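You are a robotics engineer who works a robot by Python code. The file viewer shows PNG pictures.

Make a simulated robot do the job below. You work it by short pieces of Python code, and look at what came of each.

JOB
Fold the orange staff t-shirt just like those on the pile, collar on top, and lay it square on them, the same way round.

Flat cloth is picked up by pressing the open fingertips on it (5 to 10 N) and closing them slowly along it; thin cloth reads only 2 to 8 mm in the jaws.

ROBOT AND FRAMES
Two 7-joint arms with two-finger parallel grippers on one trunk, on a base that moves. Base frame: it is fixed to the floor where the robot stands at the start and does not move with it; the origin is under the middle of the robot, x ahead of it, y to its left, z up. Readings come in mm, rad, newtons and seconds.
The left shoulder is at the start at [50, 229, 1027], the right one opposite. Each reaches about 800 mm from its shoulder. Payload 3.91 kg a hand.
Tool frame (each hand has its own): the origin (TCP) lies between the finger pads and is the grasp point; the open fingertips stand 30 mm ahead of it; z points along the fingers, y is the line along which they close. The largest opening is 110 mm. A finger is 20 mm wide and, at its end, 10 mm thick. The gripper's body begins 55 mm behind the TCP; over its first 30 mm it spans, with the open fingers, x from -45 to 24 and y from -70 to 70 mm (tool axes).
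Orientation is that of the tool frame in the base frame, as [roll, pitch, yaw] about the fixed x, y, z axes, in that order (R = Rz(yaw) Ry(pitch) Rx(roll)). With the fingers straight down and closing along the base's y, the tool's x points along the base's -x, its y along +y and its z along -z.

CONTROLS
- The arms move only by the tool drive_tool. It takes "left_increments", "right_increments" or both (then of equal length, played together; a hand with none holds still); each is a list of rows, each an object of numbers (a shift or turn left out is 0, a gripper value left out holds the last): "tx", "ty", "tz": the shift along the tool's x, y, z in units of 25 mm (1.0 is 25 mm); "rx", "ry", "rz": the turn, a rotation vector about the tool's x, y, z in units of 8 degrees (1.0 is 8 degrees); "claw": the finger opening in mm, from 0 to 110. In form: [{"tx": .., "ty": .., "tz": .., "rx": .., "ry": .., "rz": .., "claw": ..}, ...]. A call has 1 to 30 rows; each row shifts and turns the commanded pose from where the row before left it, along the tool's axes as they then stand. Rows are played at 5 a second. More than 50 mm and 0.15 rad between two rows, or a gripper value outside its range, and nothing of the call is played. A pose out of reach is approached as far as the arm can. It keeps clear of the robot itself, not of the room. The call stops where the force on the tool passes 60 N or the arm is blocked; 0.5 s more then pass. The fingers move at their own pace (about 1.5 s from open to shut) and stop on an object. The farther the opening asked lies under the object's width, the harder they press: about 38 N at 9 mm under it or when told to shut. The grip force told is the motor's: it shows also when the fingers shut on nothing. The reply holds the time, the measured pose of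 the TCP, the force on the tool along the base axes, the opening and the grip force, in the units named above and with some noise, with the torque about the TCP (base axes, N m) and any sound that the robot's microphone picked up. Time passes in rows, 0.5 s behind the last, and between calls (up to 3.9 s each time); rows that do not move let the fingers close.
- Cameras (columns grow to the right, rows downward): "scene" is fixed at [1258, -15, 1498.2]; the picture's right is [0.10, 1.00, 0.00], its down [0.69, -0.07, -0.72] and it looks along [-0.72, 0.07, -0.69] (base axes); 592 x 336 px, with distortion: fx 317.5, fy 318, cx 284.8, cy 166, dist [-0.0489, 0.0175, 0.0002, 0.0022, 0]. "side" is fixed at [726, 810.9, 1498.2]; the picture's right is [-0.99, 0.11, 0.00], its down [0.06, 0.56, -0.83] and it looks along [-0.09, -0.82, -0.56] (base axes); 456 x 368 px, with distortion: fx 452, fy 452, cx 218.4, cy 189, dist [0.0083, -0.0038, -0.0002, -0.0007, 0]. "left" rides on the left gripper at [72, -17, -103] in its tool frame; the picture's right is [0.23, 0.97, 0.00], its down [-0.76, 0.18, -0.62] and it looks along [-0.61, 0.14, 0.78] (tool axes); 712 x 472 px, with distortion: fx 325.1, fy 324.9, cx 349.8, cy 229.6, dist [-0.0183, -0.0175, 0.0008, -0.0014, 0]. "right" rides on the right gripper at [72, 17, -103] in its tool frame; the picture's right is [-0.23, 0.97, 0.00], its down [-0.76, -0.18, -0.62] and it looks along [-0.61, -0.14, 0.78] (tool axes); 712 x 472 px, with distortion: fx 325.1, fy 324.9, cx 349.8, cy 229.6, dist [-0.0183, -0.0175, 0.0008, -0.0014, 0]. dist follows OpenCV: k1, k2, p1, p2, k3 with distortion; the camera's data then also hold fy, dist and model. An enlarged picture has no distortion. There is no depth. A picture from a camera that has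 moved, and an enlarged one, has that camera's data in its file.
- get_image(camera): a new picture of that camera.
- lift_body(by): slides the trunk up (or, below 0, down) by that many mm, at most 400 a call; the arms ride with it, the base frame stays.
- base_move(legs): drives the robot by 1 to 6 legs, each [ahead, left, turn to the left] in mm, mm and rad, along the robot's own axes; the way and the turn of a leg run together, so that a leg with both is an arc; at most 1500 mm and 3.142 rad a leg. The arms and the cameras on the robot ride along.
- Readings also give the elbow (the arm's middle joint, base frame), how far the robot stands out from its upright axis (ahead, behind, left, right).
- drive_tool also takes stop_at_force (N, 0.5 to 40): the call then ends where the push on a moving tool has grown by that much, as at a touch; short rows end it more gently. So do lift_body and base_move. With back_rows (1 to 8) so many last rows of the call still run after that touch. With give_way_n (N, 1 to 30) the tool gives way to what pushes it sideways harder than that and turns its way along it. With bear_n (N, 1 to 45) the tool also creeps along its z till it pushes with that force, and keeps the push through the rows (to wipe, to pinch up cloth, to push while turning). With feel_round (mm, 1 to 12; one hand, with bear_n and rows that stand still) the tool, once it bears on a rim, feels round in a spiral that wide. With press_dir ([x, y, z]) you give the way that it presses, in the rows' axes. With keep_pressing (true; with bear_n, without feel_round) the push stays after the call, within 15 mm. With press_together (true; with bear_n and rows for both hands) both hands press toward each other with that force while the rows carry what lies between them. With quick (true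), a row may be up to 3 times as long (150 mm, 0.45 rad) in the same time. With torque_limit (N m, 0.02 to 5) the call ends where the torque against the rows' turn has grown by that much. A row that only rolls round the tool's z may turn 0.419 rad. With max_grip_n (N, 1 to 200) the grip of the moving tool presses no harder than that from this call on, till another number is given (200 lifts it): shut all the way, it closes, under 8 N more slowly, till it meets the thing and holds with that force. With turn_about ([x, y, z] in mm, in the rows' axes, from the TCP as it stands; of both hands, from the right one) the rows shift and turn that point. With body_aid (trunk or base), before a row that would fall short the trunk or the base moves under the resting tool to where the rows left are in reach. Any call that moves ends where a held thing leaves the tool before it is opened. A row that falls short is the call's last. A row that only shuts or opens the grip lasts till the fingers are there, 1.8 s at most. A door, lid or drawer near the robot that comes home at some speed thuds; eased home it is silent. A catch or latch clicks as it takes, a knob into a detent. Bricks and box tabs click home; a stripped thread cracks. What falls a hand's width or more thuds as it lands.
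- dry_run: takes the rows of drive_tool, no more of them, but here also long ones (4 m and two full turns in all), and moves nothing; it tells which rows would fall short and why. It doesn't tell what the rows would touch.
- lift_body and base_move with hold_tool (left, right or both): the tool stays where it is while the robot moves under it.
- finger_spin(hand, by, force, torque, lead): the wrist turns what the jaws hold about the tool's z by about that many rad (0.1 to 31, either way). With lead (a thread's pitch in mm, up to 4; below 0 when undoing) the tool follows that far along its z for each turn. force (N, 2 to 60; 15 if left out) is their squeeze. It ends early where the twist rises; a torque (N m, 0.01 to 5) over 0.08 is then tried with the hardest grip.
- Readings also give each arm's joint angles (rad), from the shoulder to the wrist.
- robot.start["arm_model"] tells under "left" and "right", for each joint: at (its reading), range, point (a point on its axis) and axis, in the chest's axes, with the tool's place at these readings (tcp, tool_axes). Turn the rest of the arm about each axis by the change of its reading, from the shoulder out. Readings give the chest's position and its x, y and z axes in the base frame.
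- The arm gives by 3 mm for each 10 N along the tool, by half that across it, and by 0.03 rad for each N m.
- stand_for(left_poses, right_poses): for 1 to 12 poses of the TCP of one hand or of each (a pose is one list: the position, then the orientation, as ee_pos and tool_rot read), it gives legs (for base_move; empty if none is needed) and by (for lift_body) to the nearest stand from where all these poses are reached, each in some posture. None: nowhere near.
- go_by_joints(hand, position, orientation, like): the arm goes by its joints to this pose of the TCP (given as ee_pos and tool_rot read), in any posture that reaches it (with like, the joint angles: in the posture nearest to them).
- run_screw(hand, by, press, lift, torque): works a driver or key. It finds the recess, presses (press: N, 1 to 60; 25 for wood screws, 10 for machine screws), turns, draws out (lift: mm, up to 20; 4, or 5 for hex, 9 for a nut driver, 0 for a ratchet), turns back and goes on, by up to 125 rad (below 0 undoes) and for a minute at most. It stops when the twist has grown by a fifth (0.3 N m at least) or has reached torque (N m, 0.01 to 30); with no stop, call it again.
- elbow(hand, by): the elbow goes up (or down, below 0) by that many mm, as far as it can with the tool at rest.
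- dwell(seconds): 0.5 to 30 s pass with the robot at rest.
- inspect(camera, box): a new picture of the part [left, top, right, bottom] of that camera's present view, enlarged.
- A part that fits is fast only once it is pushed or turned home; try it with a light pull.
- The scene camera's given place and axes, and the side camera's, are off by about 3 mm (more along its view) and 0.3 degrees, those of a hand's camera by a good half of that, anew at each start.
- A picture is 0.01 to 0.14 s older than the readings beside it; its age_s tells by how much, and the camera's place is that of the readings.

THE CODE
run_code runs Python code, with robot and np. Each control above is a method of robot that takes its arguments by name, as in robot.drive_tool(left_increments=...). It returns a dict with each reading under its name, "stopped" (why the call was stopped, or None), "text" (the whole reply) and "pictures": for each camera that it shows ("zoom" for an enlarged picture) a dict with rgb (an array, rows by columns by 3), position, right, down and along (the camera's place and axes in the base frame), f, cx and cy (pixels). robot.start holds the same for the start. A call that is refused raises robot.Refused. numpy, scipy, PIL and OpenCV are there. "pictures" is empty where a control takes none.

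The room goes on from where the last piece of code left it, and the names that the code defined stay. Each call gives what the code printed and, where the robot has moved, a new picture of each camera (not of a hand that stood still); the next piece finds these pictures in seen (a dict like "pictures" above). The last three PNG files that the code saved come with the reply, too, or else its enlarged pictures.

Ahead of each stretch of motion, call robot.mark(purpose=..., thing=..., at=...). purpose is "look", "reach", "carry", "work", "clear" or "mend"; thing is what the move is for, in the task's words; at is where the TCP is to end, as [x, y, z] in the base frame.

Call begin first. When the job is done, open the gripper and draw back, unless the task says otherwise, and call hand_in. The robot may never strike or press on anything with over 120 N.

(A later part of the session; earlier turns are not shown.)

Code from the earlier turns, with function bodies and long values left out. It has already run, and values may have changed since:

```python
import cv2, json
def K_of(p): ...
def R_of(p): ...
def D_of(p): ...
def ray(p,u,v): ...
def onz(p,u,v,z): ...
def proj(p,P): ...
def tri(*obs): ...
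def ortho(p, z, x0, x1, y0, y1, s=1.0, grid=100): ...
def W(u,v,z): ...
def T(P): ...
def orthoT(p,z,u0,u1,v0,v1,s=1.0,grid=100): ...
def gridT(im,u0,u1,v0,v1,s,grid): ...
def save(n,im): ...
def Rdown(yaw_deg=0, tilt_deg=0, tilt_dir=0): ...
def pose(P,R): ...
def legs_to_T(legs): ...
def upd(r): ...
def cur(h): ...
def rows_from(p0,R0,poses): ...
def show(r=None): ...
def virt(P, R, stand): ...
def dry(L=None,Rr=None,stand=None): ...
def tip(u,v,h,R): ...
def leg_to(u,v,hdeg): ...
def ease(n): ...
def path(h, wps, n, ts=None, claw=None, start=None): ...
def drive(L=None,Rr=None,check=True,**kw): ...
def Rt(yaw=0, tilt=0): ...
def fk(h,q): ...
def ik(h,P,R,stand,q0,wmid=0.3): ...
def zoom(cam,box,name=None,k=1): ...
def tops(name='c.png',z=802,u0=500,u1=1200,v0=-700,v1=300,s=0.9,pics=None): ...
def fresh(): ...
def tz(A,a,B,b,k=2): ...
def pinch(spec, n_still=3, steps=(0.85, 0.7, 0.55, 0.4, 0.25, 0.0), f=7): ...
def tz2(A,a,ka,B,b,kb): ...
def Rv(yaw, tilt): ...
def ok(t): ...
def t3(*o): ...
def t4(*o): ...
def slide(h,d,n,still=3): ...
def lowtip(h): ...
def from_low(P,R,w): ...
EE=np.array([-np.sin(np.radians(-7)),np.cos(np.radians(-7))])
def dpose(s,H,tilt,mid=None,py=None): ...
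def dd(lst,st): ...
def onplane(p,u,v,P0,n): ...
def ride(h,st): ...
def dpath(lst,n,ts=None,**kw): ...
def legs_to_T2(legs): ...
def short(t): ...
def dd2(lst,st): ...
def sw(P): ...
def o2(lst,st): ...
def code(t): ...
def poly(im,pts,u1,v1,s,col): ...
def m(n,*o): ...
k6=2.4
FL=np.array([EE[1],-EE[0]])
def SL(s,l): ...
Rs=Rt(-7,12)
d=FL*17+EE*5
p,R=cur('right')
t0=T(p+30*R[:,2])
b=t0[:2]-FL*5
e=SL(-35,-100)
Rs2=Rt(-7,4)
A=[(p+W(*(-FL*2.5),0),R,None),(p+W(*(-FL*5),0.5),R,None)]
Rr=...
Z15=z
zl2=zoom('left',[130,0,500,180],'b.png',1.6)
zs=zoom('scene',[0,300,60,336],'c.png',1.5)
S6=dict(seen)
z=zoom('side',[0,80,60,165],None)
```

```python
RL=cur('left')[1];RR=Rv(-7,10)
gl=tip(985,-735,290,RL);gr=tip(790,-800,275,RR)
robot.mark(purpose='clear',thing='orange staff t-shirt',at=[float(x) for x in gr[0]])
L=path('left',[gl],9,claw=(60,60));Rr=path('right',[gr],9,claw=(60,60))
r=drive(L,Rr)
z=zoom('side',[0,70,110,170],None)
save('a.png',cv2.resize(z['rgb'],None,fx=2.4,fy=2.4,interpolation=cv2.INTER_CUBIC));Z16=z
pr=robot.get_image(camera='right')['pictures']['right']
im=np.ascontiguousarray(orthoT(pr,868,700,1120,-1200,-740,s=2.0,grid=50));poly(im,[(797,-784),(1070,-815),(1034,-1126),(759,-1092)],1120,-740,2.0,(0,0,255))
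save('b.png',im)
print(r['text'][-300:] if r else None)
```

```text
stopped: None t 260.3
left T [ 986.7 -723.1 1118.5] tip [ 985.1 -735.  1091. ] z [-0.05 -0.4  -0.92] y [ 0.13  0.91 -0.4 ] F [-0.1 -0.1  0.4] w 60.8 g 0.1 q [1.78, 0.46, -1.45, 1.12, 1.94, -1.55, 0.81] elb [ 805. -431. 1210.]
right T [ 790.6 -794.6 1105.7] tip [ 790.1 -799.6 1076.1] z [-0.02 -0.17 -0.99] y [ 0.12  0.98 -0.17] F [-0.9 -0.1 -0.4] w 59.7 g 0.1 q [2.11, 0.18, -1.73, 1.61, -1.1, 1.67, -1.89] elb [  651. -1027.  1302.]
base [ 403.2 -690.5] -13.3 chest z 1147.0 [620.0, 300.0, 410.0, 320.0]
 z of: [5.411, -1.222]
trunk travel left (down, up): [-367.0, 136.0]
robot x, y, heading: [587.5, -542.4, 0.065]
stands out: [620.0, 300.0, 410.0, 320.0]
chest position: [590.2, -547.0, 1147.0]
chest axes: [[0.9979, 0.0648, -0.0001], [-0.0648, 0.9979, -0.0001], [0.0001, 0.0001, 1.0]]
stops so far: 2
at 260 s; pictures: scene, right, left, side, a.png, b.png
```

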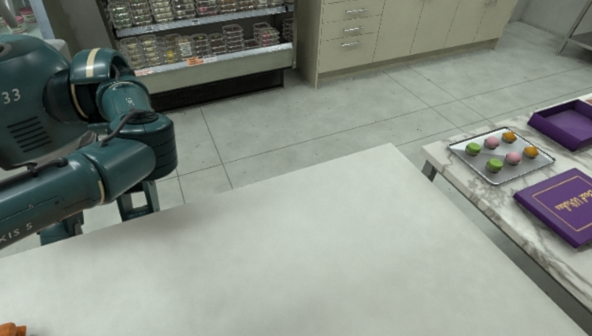

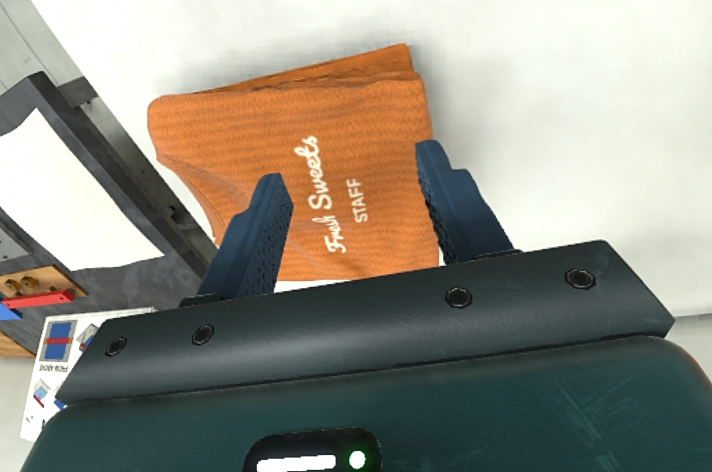

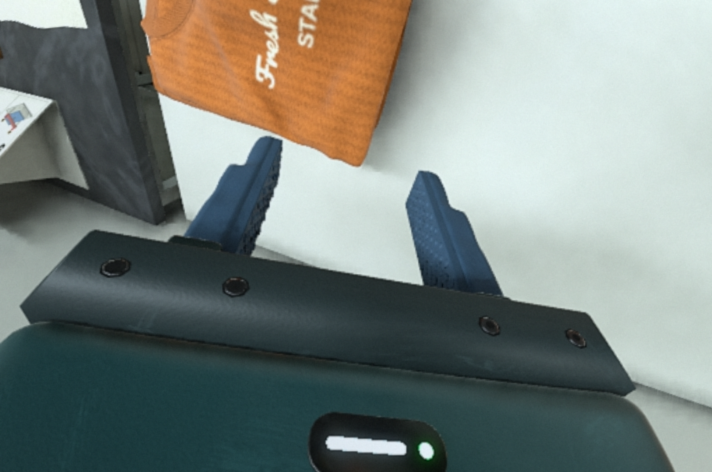

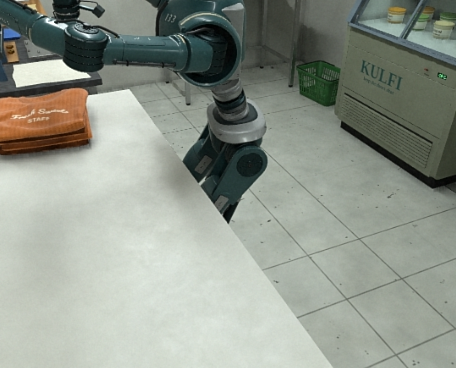

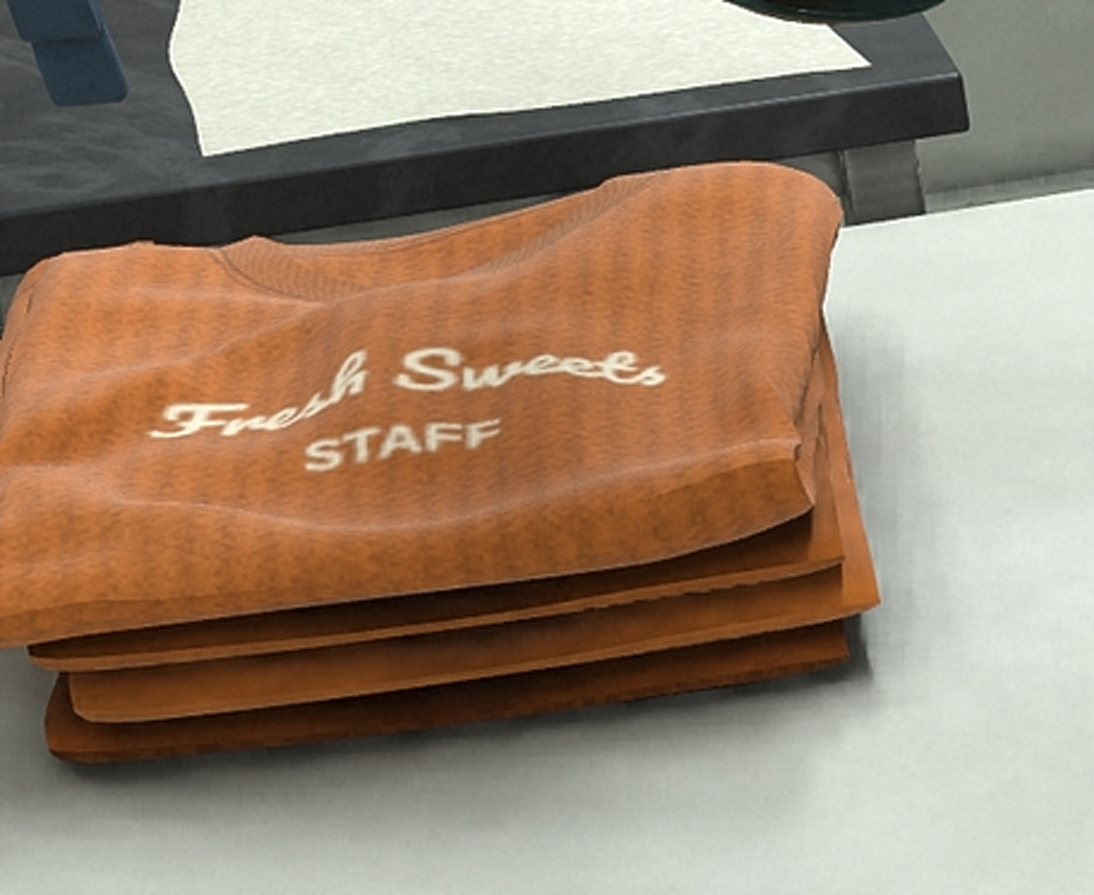

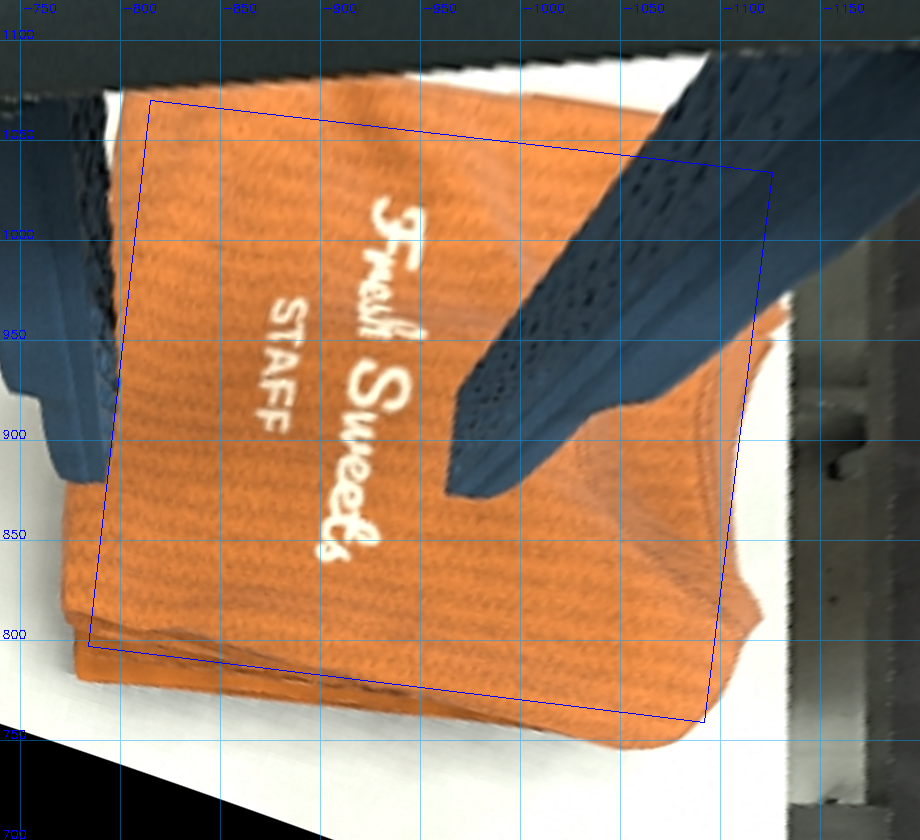

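Request:
hand_in()

```text
Handed in.
```

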